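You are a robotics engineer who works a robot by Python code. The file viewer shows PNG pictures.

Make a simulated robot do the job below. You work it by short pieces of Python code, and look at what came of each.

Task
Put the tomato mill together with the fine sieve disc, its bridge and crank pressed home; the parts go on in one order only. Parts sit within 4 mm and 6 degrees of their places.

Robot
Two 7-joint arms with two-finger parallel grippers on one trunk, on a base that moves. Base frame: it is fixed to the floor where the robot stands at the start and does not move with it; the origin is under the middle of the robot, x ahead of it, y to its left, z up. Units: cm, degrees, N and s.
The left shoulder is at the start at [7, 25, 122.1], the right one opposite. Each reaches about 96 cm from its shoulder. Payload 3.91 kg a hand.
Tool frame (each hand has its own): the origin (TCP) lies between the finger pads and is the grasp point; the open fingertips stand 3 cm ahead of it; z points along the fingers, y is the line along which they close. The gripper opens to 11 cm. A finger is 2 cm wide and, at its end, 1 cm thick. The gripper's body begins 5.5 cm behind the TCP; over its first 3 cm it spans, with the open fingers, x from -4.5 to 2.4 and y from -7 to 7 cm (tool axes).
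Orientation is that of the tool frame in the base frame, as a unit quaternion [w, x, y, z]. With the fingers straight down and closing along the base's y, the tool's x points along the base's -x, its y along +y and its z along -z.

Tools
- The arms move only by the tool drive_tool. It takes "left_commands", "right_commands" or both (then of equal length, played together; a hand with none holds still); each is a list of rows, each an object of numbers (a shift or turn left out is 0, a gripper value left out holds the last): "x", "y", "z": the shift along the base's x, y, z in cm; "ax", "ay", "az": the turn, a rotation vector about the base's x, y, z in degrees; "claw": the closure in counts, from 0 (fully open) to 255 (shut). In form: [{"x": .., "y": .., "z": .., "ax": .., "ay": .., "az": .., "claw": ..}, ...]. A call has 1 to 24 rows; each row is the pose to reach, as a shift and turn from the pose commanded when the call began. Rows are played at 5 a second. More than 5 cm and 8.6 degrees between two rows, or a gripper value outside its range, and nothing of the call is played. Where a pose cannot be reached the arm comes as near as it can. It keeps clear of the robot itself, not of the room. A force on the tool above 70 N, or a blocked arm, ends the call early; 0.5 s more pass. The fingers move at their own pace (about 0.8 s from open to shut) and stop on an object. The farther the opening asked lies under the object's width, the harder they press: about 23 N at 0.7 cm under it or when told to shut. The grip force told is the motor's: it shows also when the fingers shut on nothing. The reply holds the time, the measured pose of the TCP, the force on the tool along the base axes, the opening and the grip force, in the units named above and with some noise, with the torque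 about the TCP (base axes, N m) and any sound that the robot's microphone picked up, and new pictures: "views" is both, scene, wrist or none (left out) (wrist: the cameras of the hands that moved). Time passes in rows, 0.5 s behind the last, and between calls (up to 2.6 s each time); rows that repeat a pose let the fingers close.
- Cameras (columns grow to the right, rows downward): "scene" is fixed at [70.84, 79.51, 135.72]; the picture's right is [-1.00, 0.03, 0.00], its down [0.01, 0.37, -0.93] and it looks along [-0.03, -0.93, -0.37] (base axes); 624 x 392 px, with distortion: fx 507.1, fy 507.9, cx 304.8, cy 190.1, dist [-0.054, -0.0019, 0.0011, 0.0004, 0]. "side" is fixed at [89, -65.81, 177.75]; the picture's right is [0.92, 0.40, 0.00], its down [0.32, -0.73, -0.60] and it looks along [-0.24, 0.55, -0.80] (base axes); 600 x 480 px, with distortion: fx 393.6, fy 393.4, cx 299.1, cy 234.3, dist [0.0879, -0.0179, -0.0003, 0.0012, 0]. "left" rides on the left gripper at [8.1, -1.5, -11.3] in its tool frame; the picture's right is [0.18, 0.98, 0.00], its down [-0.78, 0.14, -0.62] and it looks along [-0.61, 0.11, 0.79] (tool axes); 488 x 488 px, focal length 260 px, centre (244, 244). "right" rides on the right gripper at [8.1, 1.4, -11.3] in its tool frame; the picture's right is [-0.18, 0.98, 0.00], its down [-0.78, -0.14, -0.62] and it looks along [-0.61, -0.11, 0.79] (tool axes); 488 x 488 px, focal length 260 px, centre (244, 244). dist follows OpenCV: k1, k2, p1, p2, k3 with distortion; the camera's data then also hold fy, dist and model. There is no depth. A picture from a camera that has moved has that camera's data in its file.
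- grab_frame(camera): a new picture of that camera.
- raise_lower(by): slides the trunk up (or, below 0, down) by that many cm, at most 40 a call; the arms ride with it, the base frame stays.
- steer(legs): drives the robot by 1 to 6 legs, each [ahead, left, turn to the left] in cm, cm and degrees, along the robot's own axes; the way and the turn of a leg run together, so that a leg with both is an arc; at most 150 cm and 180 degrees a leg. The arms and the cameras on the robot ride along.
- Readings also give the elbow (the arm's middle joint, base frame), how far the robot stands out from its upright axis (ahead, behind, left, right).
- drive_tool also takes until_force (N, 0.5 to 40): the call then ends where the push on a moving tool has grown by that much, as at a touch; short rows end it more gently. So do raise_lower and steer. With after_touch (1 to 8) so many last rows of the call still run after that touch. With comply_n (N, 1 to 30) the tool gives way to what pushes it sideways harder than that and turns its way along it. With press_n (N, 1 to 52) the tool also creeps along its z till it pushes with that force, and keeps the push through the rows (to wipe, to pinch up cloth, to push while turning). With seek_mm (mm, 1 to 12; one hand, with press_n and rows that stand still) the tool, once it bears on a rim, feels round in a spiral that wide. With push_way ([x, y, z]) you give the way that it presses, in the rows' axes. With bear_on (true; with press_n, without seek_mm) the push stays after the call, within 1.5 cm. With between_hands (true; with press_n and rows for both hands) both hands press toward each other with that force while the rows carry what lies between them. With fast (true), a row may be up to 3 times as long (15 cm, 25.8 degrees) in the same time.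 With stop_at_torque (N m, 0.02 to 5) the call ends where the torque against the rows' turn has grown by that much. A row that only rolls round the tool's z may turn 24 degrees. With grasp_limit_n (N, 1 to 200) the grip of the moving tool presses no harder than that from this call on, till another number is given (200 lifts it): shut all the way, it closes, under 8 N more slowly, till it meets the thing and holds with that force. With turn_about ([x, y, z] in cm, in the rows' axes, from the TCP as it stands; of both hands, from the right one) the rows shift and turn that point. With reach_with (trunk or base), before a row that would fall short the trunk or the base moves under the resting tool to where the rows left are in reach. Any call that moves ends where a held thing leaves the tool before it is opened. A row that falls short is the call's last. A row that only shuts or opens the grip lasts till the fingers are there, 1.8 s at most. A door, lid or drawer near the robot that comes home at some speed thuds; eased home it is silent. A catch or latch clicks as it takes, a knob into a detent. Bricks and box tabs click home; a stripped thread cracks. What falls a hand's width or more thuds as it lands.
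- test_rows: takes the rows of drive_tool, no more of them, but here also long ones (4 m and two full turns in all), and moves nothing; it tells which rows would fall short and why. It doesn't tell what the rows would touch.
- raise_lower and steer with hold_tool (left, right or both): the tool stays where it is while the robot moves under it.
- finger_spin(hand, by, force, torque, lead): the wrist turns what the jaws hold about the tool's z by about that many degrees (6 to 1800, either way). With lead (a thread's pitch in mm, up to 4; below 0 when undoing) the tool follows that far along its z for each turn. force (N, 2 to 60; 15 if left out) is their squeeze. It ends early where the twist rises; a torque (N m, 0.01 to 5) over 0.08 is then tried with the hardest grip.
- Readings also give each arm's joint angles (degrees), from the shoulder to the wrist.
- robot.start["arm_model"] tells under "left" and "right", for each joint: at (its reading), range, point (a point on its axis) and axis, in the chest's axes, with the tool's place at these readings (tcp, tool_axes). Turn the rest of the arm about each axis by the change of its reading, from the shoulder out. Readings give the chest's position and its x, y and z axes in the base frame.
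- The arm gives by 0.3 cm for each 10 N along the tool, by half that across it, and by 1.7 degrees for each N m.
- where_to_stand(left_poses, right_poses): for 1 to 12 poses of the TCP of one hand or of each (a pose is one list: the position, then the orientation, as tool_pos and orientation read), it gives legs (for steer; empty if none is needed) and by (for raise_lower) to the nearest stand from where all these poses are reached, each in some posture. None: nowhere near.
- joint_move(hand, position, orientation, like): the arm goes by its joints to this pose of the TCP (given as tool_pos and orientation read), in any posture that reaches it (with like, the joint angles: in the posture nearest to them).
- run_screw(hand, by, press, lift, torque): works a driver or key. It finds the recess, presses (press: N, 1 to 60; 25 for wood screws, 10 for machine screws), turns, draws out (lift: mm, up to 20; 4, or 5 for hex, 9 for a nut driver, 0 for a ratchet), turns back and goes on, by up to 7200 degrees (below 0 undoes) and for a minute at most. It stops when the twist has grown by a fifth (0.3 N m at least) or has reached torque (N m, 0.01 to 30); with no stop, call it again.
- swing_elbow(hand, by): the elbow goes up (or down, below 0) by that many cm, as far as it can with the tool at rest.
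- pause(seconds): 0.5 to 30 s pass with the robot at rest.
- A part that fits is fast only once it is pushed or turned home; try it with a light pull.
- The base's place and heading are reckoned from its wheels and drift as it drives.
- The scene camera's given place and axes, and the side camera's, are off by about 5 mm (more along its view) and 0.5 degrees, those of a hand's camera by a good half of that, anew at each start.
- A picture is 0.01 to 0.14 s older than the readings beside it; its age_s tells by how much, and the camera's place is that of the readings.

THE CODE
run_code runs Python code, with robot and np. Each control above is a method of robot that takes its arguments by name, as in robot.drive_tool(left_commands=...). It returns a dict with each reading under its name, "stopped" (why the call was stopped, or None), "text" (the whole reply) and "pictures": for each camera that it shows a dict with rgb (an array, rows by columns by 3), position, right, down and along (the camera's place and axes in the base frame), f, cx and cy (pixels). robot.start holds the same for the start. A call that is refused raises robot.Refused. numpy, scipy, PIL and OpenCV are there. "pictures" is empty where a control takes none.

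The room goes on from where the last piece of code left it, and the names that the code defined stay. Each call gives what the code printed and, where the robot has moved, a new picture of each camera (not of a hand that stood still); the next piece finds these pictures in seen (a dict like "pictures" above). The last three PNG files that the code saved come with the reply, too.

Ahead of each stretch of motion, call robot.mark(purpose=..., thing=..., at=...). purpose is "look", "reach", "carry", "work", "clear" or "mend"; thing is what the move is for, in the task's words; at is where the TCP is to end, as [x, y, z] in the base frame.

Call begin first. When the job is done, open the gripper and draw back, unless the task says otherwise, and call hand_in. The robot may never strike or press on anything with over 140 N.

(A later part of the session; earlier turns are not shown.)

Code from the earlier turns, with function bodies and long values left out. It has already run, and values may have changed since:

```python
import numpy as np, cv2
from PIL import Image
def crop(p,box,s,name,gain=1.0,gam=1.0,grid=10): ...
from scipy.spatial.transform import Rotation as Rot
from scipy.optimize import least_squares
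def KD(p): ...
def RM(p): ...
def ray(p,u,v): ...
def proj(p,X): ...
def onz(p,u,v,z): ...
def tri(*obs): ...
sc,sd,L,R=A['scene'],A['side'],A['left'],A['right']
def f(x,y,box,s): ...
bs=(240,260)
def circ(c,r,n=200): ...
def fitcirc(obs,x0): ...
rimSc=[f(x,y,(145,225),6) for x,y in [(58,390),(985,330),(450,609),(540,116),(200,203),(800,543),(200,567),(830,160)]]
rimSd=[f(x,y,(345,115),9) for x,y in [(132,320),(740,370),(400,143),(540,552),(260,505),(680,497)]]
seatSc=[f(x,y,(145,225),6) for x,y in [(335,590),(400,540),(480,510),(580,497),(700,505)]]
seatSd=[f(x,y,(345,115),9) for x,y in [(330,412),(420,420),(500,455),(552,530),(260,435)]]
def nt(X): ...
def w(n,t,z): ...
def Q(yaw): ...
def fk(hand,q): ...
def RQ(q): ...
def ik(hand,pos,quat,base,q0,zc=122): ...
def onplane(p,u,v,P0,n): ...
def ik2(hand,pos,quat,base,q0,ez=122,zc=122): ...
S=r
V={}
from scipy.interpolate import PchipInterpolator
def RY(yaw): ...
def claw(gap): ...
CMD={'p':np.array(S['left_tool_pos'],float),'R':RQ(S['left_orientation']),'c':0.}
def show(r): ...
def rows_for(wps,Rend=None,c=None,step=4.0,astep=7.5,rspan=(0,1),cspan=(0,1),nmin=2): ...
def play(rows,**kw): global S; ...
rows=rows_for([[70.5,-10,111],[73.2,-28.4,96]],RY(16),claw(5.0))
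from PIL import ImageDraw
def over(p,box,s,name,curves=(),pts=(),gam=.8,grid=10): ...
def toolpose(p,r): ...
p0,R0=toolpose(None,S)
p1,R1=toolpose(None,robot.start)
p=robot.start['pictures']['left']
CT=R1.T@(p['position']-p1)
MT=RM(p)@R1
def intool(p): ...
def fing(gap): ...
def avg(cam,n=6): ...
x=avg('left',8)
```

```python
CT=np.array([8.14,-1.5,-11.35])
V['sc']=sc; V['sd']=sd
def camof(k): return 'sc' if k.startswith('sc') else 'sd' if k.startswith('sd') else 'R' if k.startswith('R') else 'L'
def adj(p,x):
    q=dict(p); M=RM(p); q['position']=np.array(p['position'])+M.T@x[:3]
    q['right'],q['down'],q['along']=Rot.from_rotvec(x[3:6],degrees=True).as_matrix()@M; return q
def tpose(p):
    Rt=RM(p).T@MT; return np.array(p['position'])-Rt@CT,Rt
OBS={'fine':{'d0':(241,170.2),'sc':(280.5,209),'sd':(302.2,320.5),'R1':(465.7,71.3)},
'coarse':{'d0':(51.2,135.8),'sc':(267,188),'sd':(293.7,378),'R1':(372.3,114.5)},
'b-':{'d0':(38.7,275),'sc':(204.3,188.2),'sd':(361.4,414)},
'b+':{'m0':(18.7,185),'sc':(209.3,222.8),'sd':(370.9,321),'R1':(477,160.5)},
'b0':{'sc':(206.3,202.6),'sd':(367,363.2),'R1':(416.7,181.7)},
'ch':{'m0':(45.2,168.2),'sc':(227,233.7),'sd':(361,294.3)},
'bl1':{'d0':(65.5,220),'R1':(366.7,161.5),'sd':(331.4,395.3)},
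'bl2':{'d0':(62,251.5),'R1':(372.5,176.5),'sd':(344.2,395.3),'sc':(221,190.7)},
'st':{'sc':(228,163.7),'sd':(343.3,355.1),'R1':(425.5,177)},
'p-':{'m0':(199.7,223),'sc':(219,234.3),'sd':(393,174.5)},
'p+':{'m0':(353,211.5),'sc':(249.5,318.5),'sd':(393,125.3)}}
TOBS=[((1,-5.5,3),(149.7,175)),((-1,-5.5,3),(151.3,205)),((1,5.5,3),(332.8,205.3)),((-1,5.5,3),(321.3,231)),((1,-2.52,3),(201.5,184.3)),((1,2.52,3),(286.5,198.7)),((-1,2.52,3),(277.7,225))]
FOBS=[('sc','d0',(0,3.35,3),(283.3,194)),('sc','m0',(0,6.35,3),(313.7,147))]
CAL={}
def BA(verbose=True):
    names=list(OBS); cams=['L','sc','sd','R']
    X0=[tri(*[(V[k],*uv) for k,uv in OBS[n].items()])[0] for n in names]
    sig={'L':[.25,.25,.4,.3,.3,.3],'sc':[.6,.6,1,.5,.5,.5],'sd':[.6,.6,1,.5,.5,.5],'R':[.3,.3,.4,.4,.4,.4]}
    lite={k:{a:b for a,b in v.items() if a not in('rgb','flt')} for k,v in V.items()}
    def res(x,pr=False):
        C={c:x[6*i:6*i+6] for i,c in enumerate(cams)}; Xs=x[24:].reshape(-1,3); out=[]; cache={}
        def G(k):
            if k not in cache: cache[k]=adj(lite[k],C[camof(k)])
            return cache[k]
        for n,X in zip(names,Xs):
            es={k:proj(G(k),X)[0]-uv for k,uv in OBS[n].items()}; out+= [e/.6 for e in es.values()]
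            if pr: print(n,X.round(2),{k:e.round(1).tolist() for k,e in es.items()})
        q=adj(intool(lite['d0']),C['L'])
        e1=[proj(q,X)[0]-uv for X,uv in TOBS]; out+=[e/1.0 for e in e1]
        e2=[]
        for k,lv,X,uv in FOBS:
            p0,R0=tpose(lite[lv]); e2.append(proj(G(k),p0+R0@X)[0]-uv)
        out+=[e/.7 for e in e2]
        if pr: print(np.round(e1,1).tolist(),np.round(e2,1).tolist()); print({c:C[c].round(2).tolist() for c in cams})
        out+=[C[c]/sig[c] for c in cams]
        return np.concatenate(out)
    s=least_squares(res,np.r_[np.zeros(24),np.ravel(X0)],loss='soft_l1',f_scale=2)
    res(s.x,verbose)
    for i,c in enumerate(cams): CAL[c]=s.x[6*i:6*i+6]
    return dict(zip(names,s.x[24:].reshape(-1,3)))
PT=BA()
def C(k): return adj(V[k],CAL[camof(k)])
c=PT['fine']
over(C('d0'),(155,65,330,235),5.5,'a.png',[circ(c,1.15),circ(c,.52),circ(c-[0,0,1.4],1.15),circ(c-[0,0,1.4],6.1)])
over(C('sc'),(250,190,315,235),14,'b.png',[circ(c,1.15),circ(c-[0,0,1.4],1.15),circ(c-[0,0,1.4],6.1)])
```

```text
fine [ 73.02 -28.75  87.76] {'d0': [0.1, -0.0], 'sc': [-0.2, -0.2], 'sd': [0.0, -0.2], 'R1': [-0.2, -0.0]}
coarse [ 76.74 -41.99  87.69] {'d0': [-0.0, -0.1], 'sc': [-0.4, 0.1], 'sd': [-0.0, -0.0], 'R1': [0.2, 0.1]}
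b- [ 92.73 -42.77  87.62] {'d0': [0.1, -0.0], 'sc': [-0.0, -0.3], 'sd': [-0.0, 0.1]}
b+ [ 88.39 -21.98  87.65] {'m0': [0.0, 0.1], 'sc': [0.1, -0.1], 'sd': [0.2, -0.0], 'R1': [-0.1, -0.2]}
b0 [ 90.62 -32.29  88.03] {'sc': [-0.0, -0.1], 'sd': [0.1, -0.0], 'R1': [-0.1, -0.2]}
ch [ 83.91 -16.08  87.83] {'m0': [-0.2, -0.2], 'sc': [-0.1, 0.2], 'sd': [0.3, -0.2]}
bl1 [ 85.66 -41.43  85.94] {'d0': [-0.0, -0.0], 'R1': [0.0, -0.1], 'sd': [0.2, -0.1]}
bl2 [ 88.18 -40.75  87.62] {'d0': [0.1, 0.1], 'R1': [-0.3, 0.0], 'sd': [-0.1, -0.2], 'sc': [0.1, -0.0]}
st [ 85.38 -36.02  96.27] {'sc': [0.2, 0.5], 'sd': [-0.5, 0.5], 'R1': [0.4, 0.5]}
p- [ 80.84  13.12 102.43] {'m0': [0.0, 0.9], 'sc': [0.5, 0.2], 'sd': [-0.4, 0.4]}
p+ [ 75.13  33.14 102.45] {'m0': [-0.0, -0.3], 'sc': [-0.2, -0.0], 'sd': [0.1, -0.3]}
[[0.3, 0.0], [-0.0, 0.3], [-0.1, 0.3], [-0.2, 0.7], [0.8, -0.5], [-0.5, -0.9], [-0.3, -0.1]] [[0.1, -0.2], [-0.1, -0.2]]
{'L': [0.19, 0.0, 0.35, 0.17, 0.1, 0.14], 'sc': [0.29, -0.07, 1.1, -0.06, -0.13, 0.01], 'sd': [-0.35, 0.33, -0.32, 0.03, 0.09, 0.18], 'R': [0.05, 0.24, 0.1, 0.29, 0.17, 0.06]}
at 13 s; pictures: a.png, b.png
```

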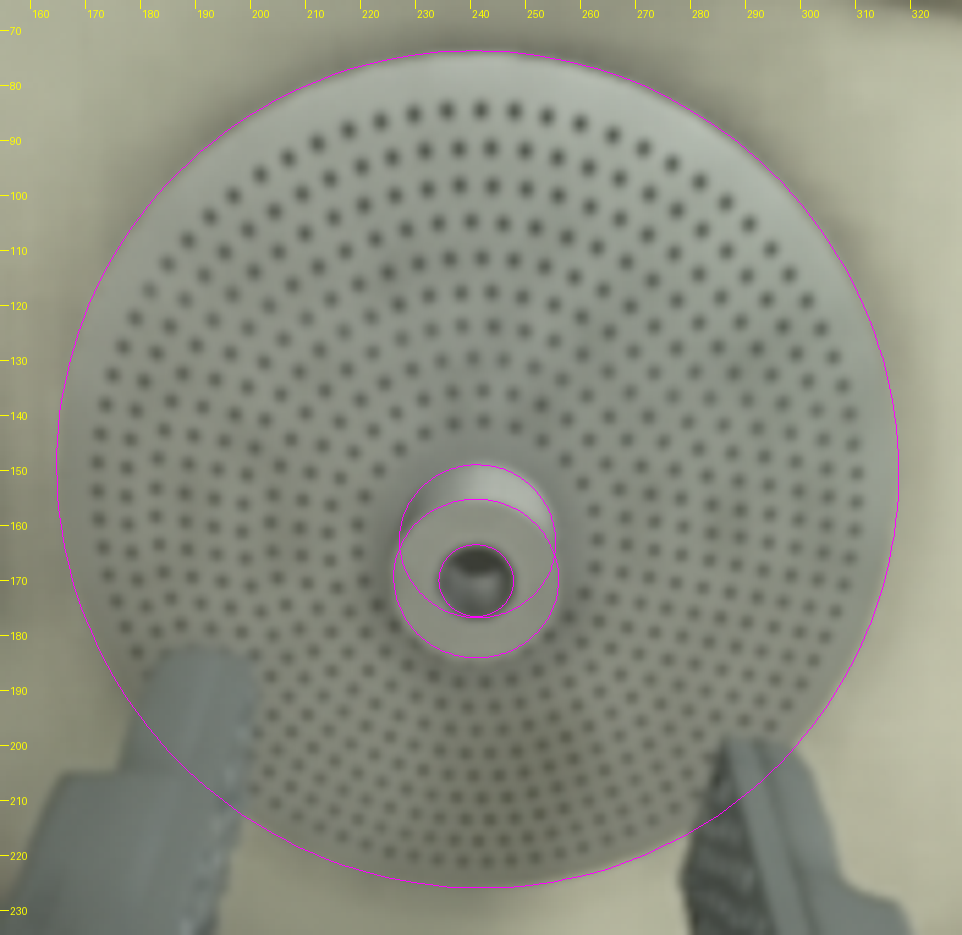

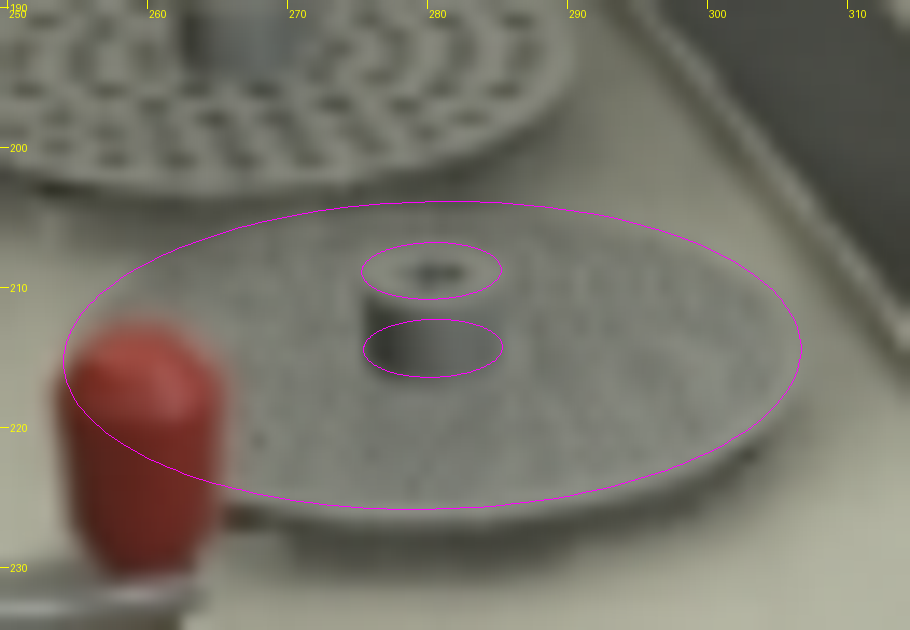

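```python
p0,R0=tpose(V['d0']); print(p0,(Rot.from_matrix(R0)*RY(0).inv()).as_euler('ZYX',degrees=True))
CMD['p']=p0.copy(); CMD['R']=Rot.from_matrix(R0)
g=[73.02,-28.75,89.6]
robot.mark(purpose="reach",thing="fine sieve disc",at=g)
rows=rows_for([[73.02,-28.75,92],g],RY(16),claw(3.6),step=2.0)
rows.append({**rows[-1],'claw':255})
play(rows)
V['d1']=avg('left',4); print(tpose(V['d1'])[0])
c=PT['fine']
over(C('d1'),(100,30,400,280),3.6,'a.png',[circ(c,1.15),circ(c,.52),circ(c-[0,0,1.4],1.15),circ(c-[0,0,1.4],6.1)])
print(fitcirc([(C('sc'),rimSc),(C('sd'),rimSd)],[78.3,23.5,101,9.2]))
print(fitcirc([(C('sc'),seatSc),(C('sd'),seatSd)],[78.3,23.5,93,5.2]))
mc=(PT['p-']+PT['p+'])/2
over(C('m0'),(180,130,370,280),5.5,'b.png',[circ([*mc[:2],101],9.65),circ([*mc[:2],93],5.55),circ([*mc[:2],93],6.2)],[PT['p-'],PT['p+']])
```

```text
[ 73.12111392 -28.54999328  95.89233925] [15.83787903  0.16075255 -0.18826111]
t 14.4 pos [73.01, -28.88, 89.81] yaw,p,r [16.1  -0.13  0.1 ] F [0.8, -0.1, -0.5] M [0.02, -0.02, 0.0] gap 2.33 gf 23.0 
  q [78.3, 23.0, -96.1, 105.1, -103.5, 82.6, -80.0] el [66.75, 7.37, 114.06] chest [23.2, -31.21, 121.94] stop None
  > left joints allow a turn about the tool's z of: [90.0, -270.0]
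  cmd [ 73.02 -28.75  89.6 ]
[ 73.05013408 -28.81432432  89.68606797]
(array([ 78.06,  23.16, 101.15,   9.6 ]), array([-0.3,  0.4, -0.6, -0. ,  0.4,  0.3,  0.5, -0.1, -1. , -0.3, -0.2,
        0.1, -0.1,  0.3]))
(array([77.71, 22.94, 92.66,  6.04]), array([-0.4,  0. , -0.1, -0.3,  0.7, -0.1,  0.1,  0.5,  0.4, -0.8]))
at 14 s; pictures: scene, left, side, a.png, b.png
```

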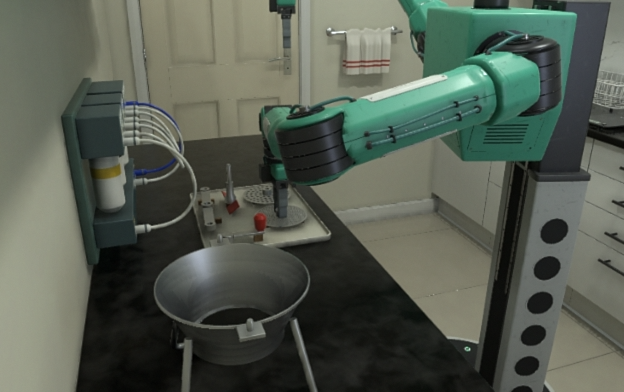

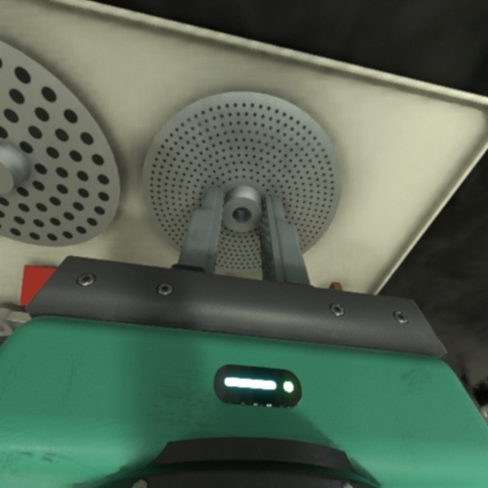

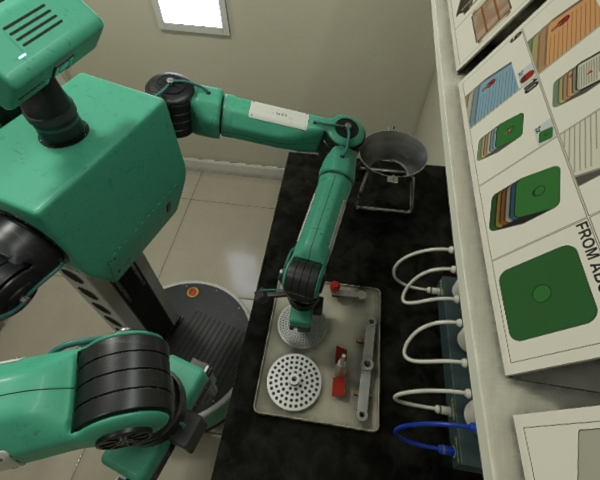

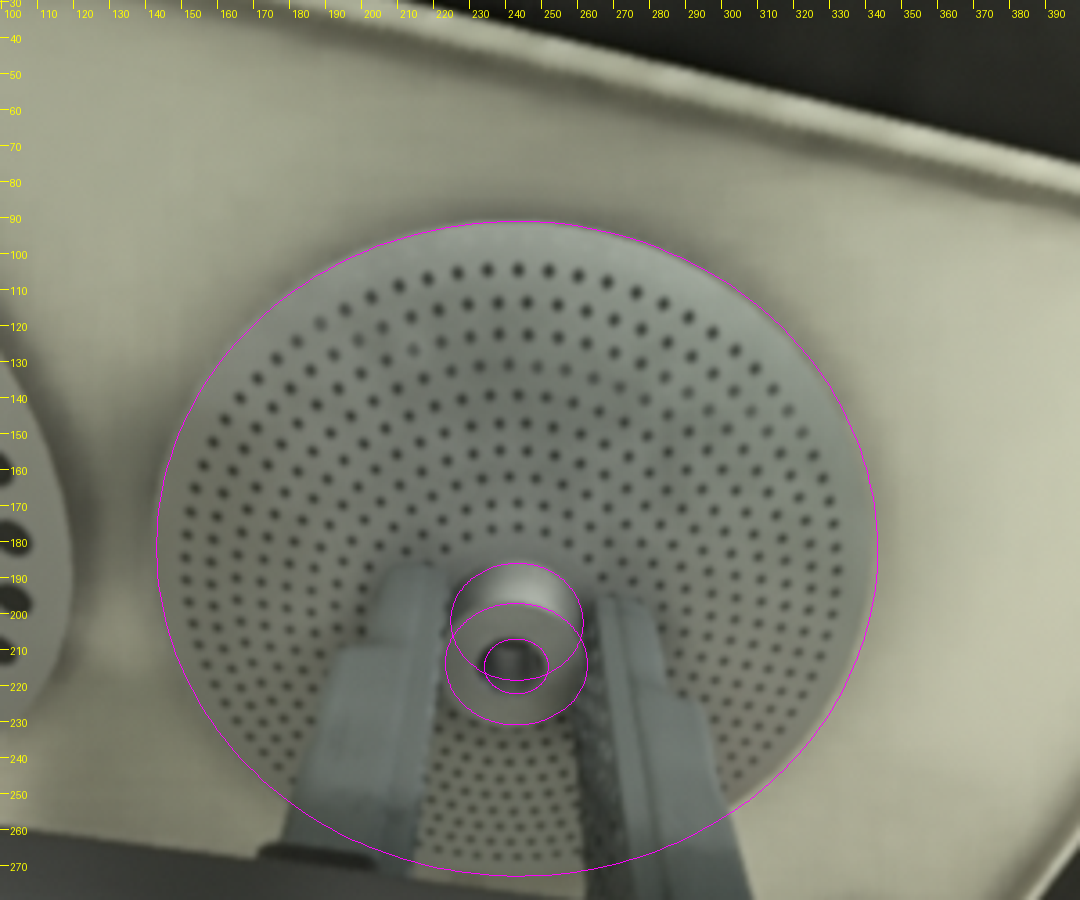

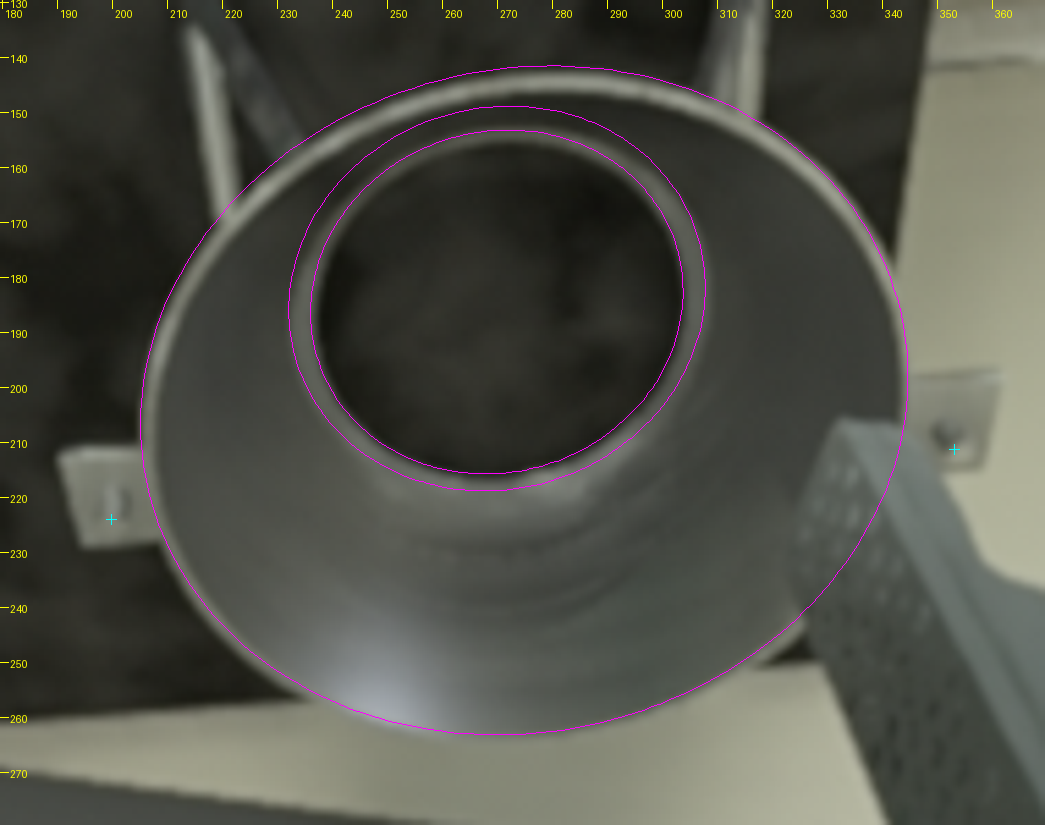

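```python
MC=np.array([78.05,23.15])
robot.mark(purpose="carry",thing="fine sieve disc",at=[*MC,96.9])
rows=rows_for([[73.02,-28.6,93.5],[72.5,-20,101],[73,2,108.8],[77.3,21,108.8],[*MC,106],[*MC,102]],RY(16),None,step=4.2)
print(len(rows),robot.test_rows(left_commands=rows)['text'])
play(rows)
V['d2']=avg('left',4); p0,R0=tpose(V['d2']); print(p0)
V['sc2']=avg('scene',4)
c=p0+R0@[0,0,1.93]
over(C('d2'),(0,0,488,300),2.4,'a.png',[circ(c,1.15),circ(c-[0,0,1.4],6.1),circ([*MC,101.15],9.6),circ([*MC,93.2],5.55)],[PT['p-'],PT['p+']],grid=20)
over(C('sc2'),(145,205,320,375),6,'b.png',[circ(c,1.15),circ(c-[0,0,1.4],6.1),circ([*MC,101.15],9.6),circ([*MC,93.2],5.55)],[PT['p-'],PT['p+']],grid=20)
```

```text
21 every row is in reach
t 19.6 pos [77.89, 23.32, 102.25] yaw,p,r [16.1  -0.15  0.21] F [-0.3, 0.5, -2.5] M [0.03, -0.03, 0.0] gap 2.32 gf 22.3 
  q [86.8, 76.1, -86.9, 93.1, -91.1, 89.8, -146.6] el [41.52, 32.29, 121.45] chest [23.11, -31.0, 121.95] stop None
  > left joints allow a turn about the tool's z of: [20.0, -310.0]
  cmd [ 78.05  23.15 102.  ]
[ 77.94284815  23.39192216 102.05960367]
at 20 s; pictures: scene, left, side, a.png, b.png
```

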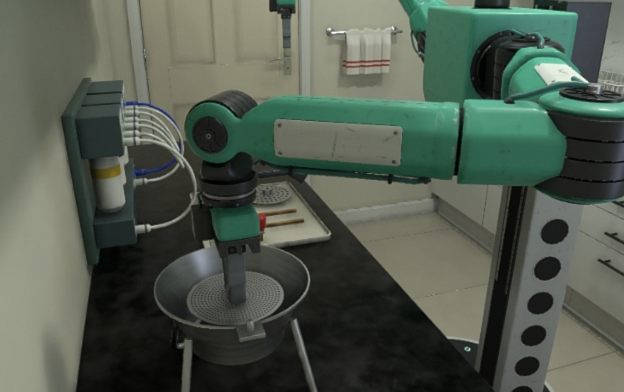

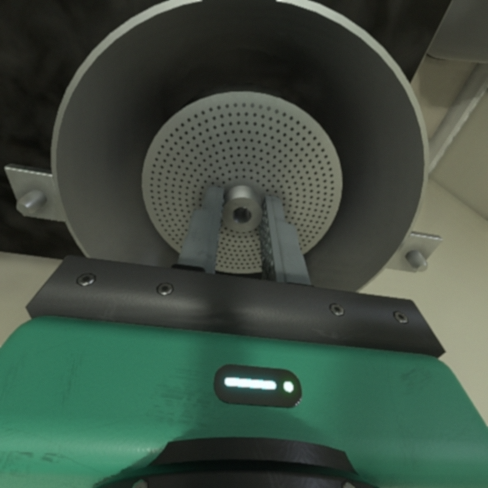

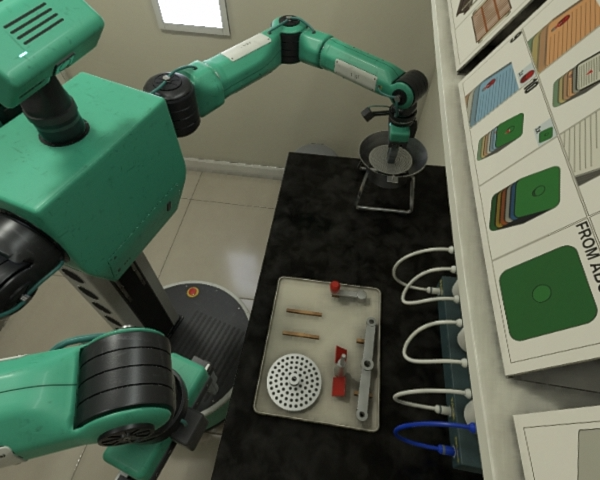

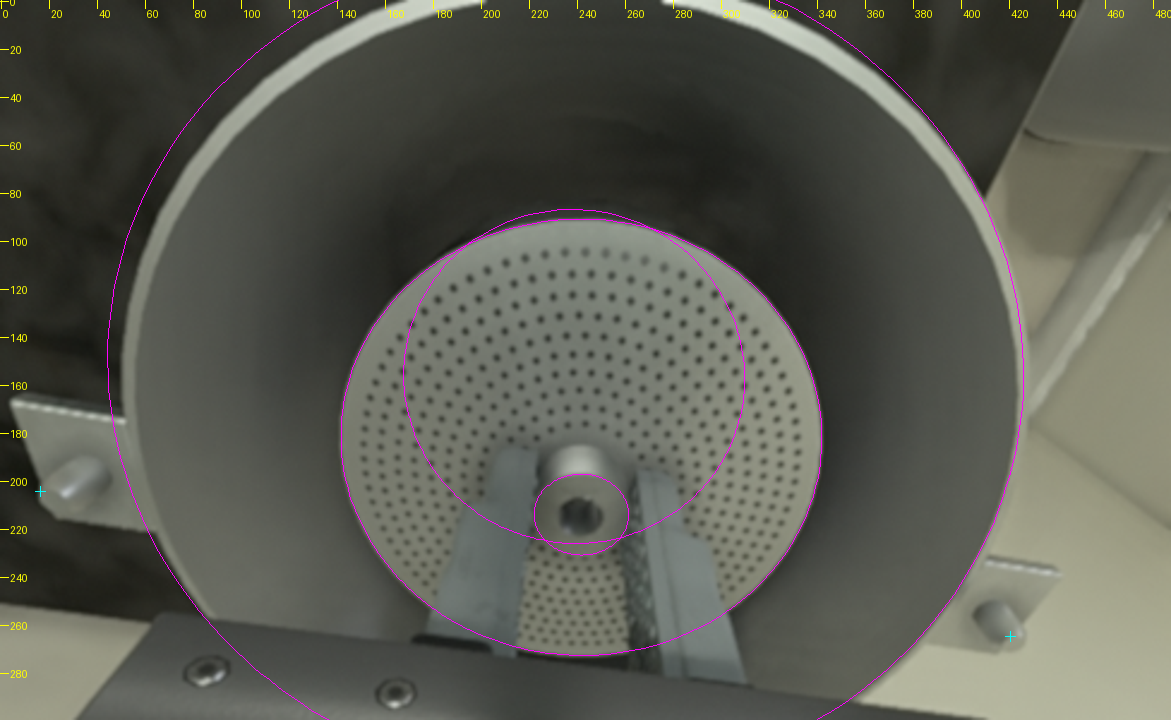

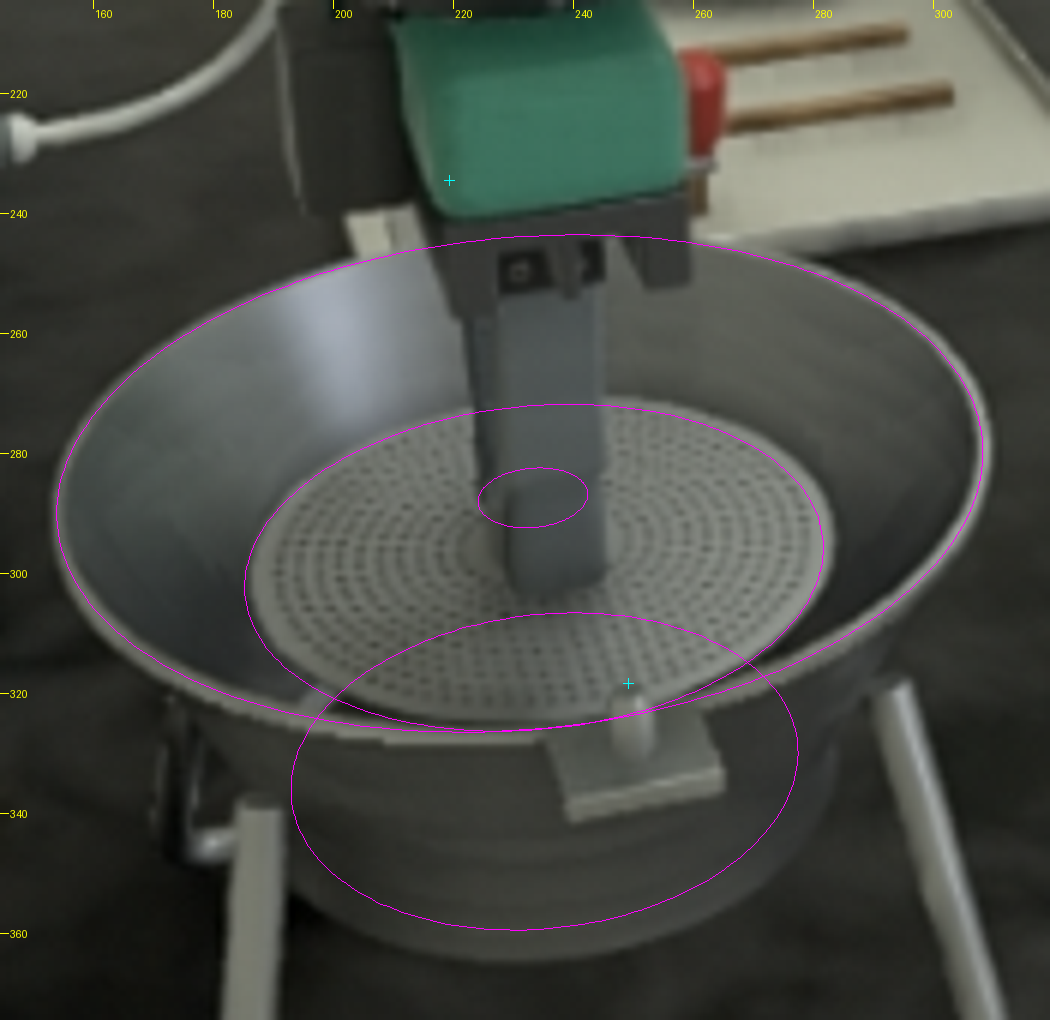

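```python
def montage(items,name,gam=.8):
    ims=[]
    for it in items:
        p,box,s=it[:3]
        over(p,box,s,'t.png',*(it[3:]),gam=gam,grid=5 if s>=12 else 10); ims.append(Image.open('t.png').copy())
    W=sum(i.width for i in ims);H=max(i.height for i in ims); o=Image.new('RGB',(W,H));x=0
    for i in ims: o.paste(i,(x,0)); x+=i.width
    import os; os.remove('t.png'); o.save(name)
montage([(V['d2'],(0,160,70,230),8),(V['d2'],(380,220,450,290),8)],'a.png')
montage([(sc,(203,225,238,255),16),(sc,(233,313,268,345),16)],'b.png')
montage([(V['m0'],(185,205,215,235),16),(V['m0'],(338,192,368,222),16)],'c.png')
```

```text
at 20 s; pictures: a.png, b.png, c.png
```

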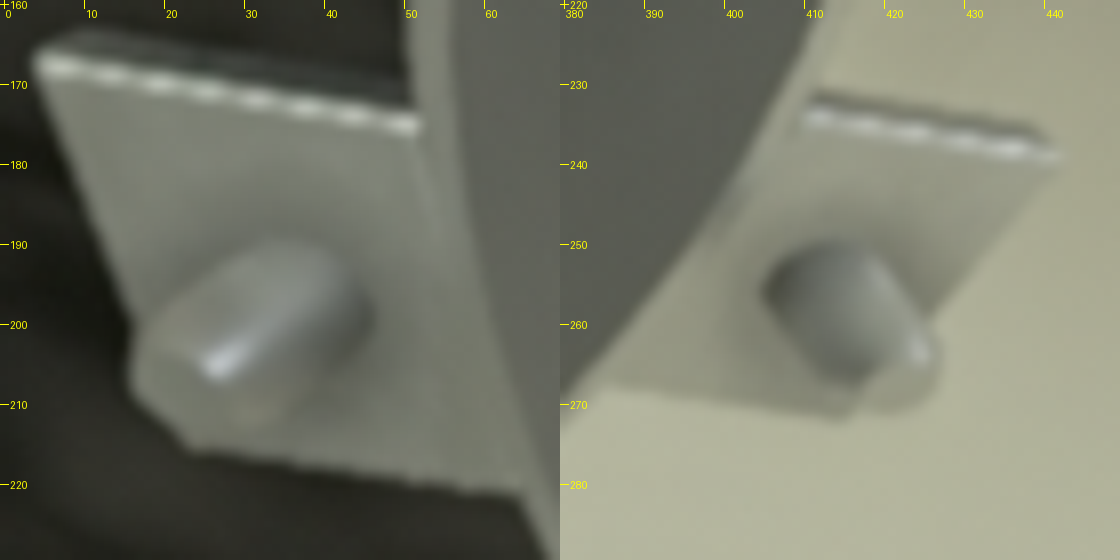

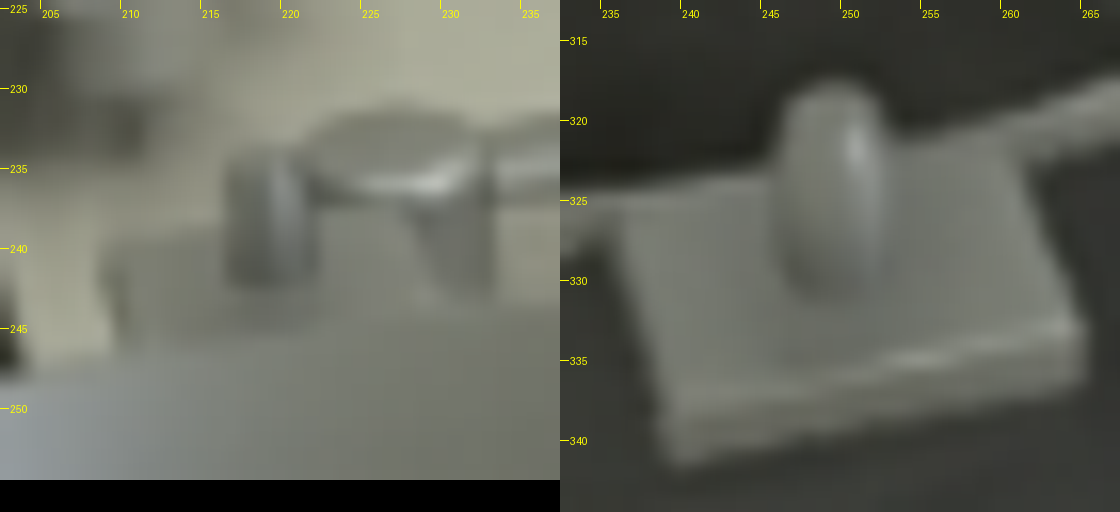

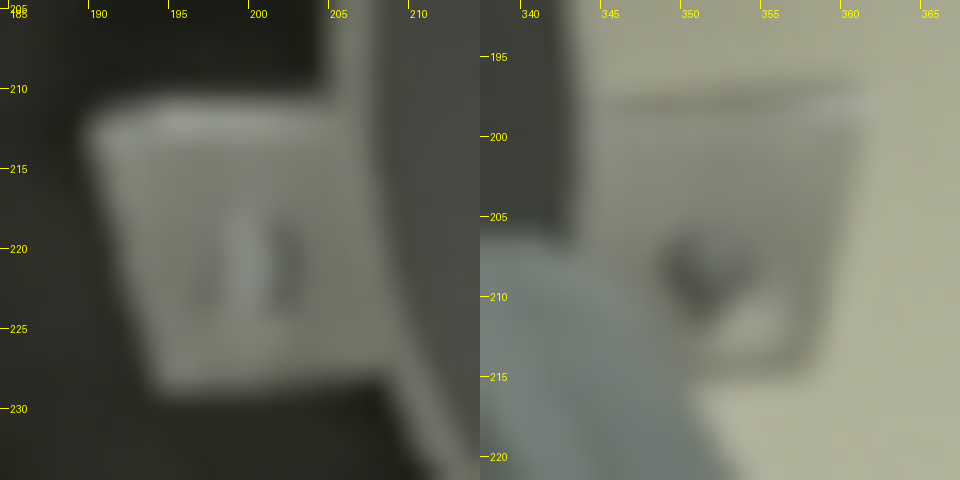

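```python
OBS['l--']={'d2':(3.2,166.5),'m0':(189.6,212.4),'sd':(386.5,180.6)}
OBS['l-+']={'d2':(23,215.7),'m0':(194,229.5),'sc':(208.6,239.5),'sd':(397.8,181.7)}
OBS['l+-']={'d2':(442,238.8),'m0':(362.2,197.8),'sc':(265.4,332.8)}
OBS['l++']={'d2':(415,272.2),'m0':(358.5,215.3),'sc':(238.7,338.2)}
OBS['p-']={'d2':(23.5,206.5),'sc':(219.3,234.6),'sd':(393,174.8)}
OBS['p+']={'d2':(420.8,266.3),'m0':(354.3,212),'sc':(249.5,319.2)}
OBS['fine']['d1']=(242.3,214.3)
FOBS.append(('sc','d2',(0,2.0,3),(237.3,303)))
PT=BA()
mc=np.mean([PT[k] for k in ('l--','l-+','l+-','l++')],0); print(mc,(PT['p-']+PT['p+'])/2)
d=PT['l+-']+PT['l++']-PT['l--']-PT['l-+']; print(np.degrees(np.arctan2(-d[0],d[1])))
d=PT['p+']-PT['p-']; print(np.degrees(np.arctan2(-d[0],d[1])),np.linalg.norm(d),np.linalg.norm(PT['b+']-PT['b-']))
MC=mc[:2]; p0,R0=tpose(V['d2']); c=p0+R0@[0,0,1.93]
print(onz(C('d2'),241.5,214.3,c[2]),c)
over(C('d2'),(0,0,488,300),2.4,'a.png',[circ(c,1.15),circ(c-[0,0,1.4],6.1),circ(mc,9.5),circ(mc,9.75)],[PT['p-'],PT['p+']],grid=20)
```

```text
fine [ 73.05 -28.77  87.67] {'d0': [-0.4, 0.1], 'sc': [-0.2, -0.1], 'sd': [-0.1, -0.3], 'R1': [-0.2, -0.1], 'd1': [0.3, -0.0]}
coarse [ 76.76 -42.08  87.67] {'d0': [0.0, -0.0], 'sc': [-0.4, -0.0], 'sd': [-0.2, 0.1], 'R1': [0.2, -0.0]}
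b- [ 92.81 -42.83  87.61] {'d0': [0.1, -0.1], 'sc': [0.0, -0.4], 'sd': [0.1, 0.1]}
b+ [ 88.48 -21.99  87.56] {'m0': [0.0, 0.2], 'sc': [0.3, -0.0], 'sd': [0.2, -0.1], 'R1': [-0.2, -0.2]}
b0 [ 90.7  -32.34  87.97] {'sc': [0.0, -0.1], 'sd': [0.2, -0.1], 'R1': [-0.1, -0.1]}
ch [ 83.99 -16.12  87.72] {'m0': [-0.2, -0.0], 'sc': [-0.0, 0.3], 'sd': [0.2, -0.2]}
bl1 [ 85.72 -41.49  85.92] {'d0': [-0.0, -0.1], 'R1': [0.0, -0.0], 'sd': [0.2, -0.1]}
bl2 [ 88.25 -40.81  87.6 ] {'d0': [0.1, 0.0], 'R1': [-0.3, 0.1], 'sd': [-0.0, -0.2], 'sc': [0.1, -0.1]}
st [ 85.43 -36.07  96.26] {'sc': [0.3, 0.5], 'sd': [-0.6, 0.5], 'R1': [0.5, 0.6]}
p- [ 81.    13.21 102.31] {'d2': [-0.1, 0.1], 'sc': [0.0, 0.4], 'sd': [-0.3, -0.1]}
p+ [ 75.22  33.52 102.38] {'d2': [0.1, 0.1], 'm0': [-0.3, -0.1], 'sc': [0.0, 0.1]}
l-- [ 80.13  11.62 101.04] {'d2': [-0.1, -0.2], 'm0': [0.9, 0.2], 'sd': [0.4, 0.5]}
l-+ [ 82.8   12.45 101.12] {'d2': [-0.4, 0.1], 'm0': [1.1, -0.4], 'sc': [-0.4, 0.5], 'sd': [-0.2, -0.0]}
l+- [ 73.59  34.31 101.18] {'d2': [0.3, -0.3], 'm0': [-0.4, 0.2], 'sc': [-0.7, 0.0]}
l++ [ 76.28  35.14 101.16] {'d2': [-0.1, 0.0], 'm0': [0.1, 0.2], 'sc': [0.3, 0.1]}
[[1.4, 0.4], [0.9, 0.4], [-1.1, 0.4], [-1.1, 0.4], [1.4, -0.2], [-1.0, -0.7], [-0.6, -0.2]] [[0.2, -0.3], [0.3, -0.2], [0.5, -1.2]]
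{'L': [0.13, 0.02, 0.17, 0.19, -0.09, 0.13], 'sc': [0.16, 0.01, 0.53, -0.08, -0.2, -0.03], 'sd': [-0.29, 0.19, -0.34, 0.14, 0.07, 0.07], 'R': [0.01, 0.28, 0.04, 0.33, 0.23, 0.07]}
[ 78.19892392  23.37850049 101.12598457] [ 78.10798787  23.3662075  102.34516162]
16.0486102513926
15.886606004161314 21.115612441340264 21.28105095918703
[ 77.93226291  23.36918657 100.12962261] [ 77.94366321  23.40043266 100.12962261]
at 20 s; pictures: a.png
```

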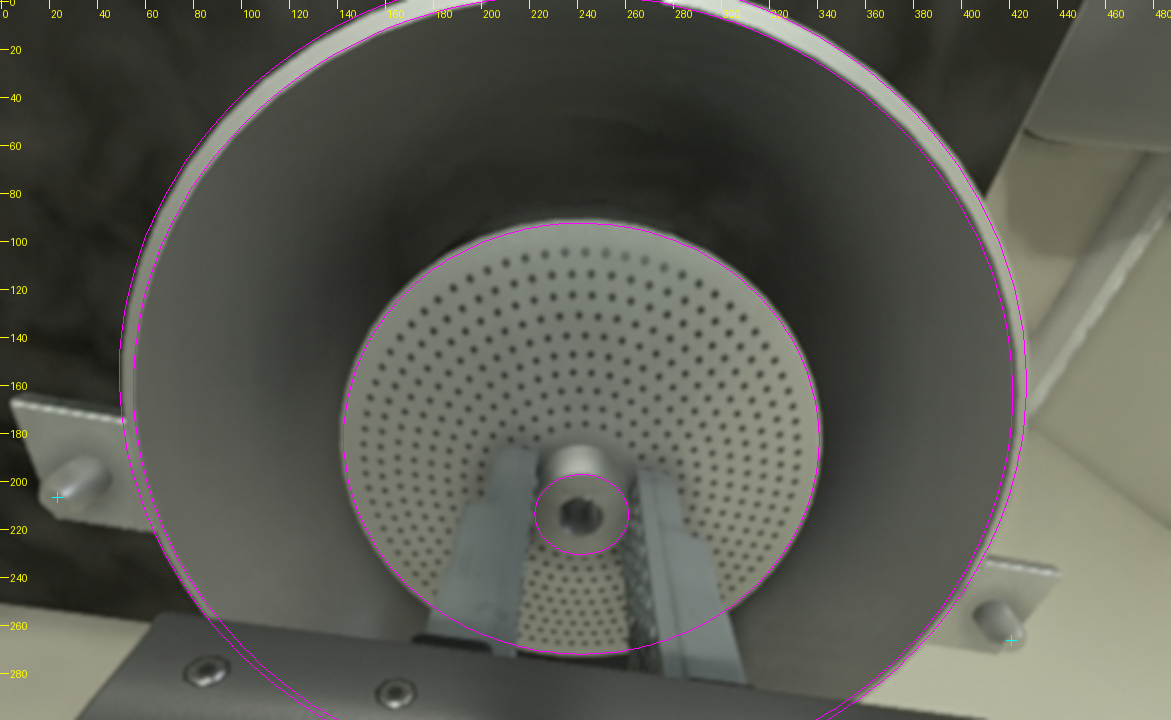

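```python
MC=np.array([78.15,23.38])
def sync(k):
    p0,R0=tpose(V[k]); CMD['p']=p0.copy(); CMD['R']=Rot.from_matrix(R0); print('sync',p0.round(2),(Rot.from_matrix(R0)*RY(0).inv()).as_euler('ZYX',degrees=True).round(2))
sync('d2')
robot.mark(purpose="carry",thing="fine sieve disc",at=[*MC,96.7])
rows=rows_for([[*MC,99.5],[*MC,95.9]],RY(16),None,step=1.0,rspan=(0,.4))
play(rows,until_force=4)
V['d3']=avg('left',4); sync('d3'); V['sc3']=avg('scene',4)
crop(V['d3'],(60,0,430,290),3,'a.png',gam=.7,grid=20)
crop(V['sc3'],(145,225,320,375),6,'b.png',gam=.7,grid=20)
```

```text
sync [ 77.94  23.39 102.06] [16.2  -0.09  0.24]
t 22.7 pos [78.07, 23.27, 96.81] yaw,p,r [16.21 -0.15  0.21] F [0.1, 0.6, -2.7] M [0.05, -0.02, -0.01] gap 2.36 gf 22.6 
  q [81.6, 75.2, -88.3, 92.0, -92.8, 83.4, -146.6] el [42.02, 31.85, 120.41] chest [23.11, -31.0, 121.94] stop stopped in row 8 (left hand): the force on the tool changed by as much as was asked; the commanded pose now lies on the row's line, as far along as the tool got
  > left joints allow a turn about the tool's z of: [20.0, -320.0]
  > stopped in row 8 (left hand): the force on the tool changed by as much as was asked; the commanded pose now lies on the row's line, as far along as the tool got
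  cmd [78.07 23.27 96.81]
sync [78.18 23.27 96.67] [16.21  0.03  0.2 ]
at 23 s; pictures: scene, left, side, a.png, b.png
```

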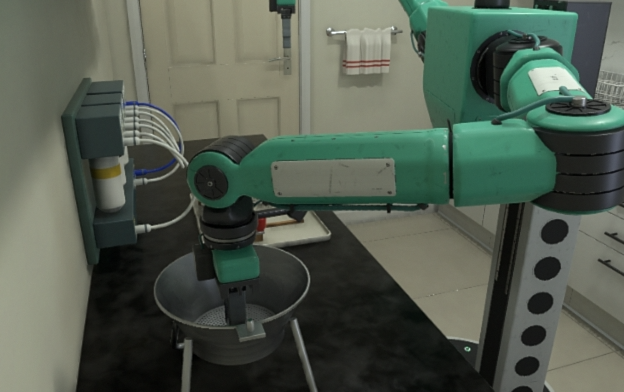

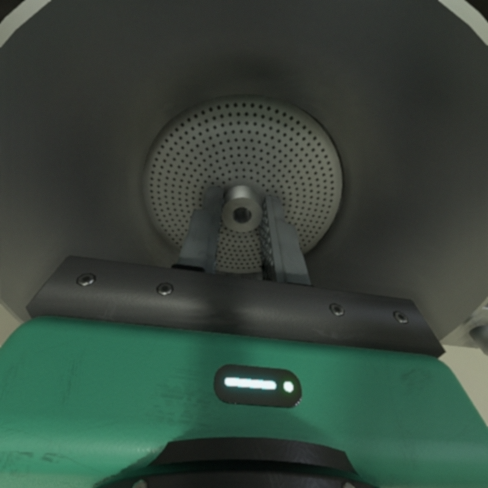

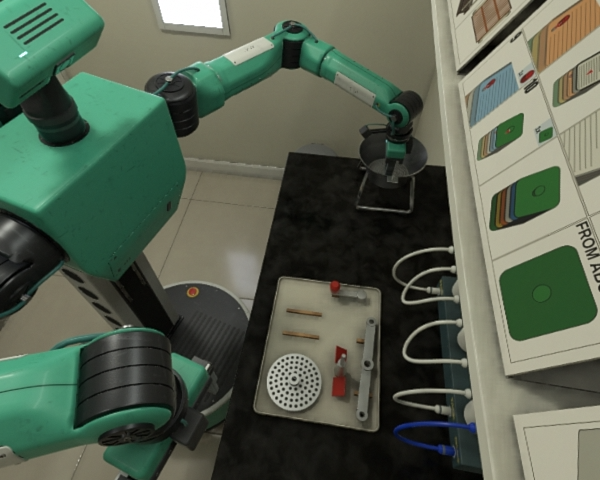

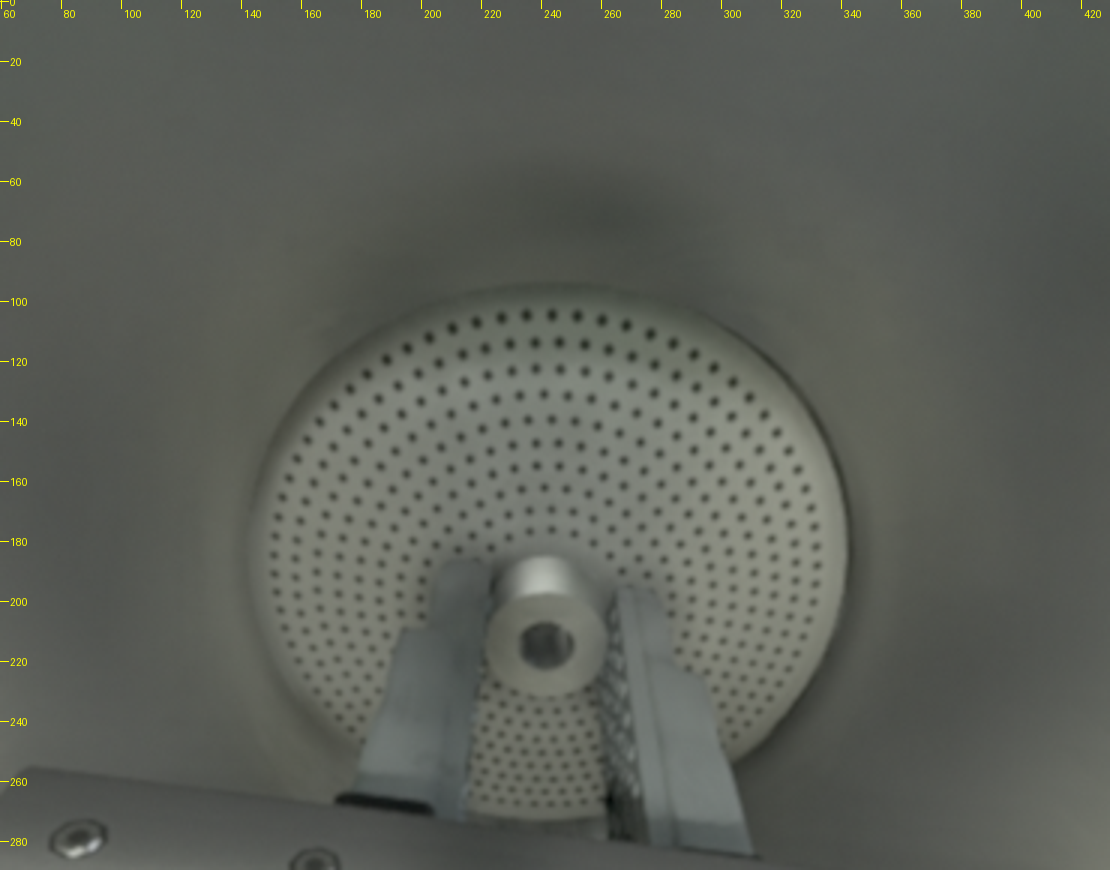

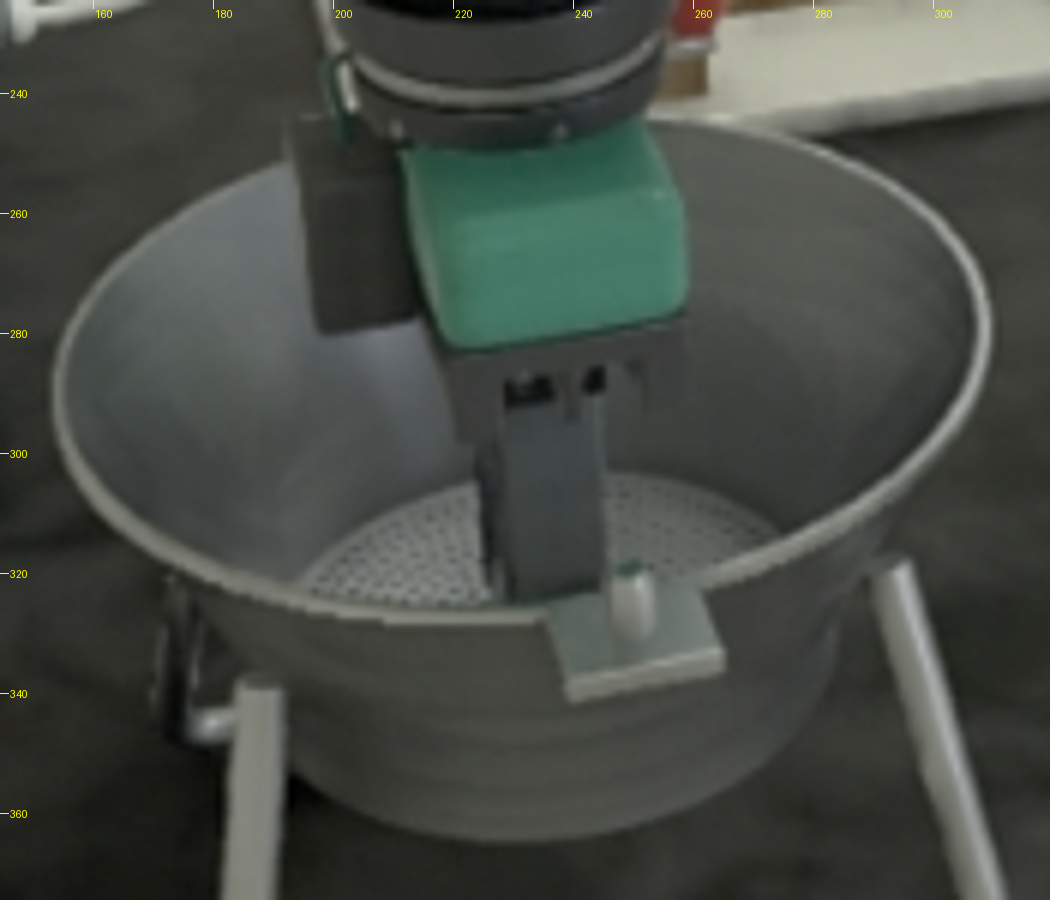

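```python
robot.mark(purpose="clear",thing="fine sieve disc",at=[77.5,22.5,107.5])
rows=[dict(x=0,y=0.05,z=-0.08,claw=claw(3.6))]
CMD['c']=claw(3.6)
rows+=rows_for([[*MC,102],[77.5,22.5,107.5]],RY(16),claw(3.6),step=3.5)
play(rows)
V['d4']=avg('left',6); sync('d4'); V['sc4']=avg('scene',6); V['sd4']=avg('side',6)
c=np.array([*MC,94.65])
cs=[circ(c,1.15),circ(c,.52),circ(c-[0,0,1.4],6.1),circ([*MC,101.13],9.5)]
over(C('d4'),(60,20,430,260),3,'a.png',cs,[PT['p-'],PT['p+']],gam=.7,grid=20)
over(C('sc4'),(185,285,290,345),9,'b.png',cs,gam=.7)
s=PT['st']
montage([(C('sc4'),(212,158,244,218),16,[],[[*s[:2],z] for z in range(86,97)]),(C('sd4'),(324,340,354,400),16,[],[[*s[:2],z] for z in range(86,97)])],'c.png')
```

```text
t 24.3 pos [77.32, 22.32, 107.82] yaw,p,r [15.74 -0.08 -0.24] F [0.0, -0.3, 0.9] M [0.01, -0.02, 0.01] gap 3.63 gf 0.0 
  q [89.1, 76.0, -81.6, 94.3, -89.5, 97.2, -145.7] el [41.72, 32.16, 122.01] chest [23.08, -31.04, 121.95] stop None
  > left joints allow a turn about the tool's z of: [20.0, -310.0]
  cmd [ 77.5  22.5 107.5]
sync [ 77.45  22.42 107.71] [ 1.573e+01 -1.000e-02 -2.100e-01]
at 24 s; pictures: scene, left, side, a.png, b.png, c.png
```

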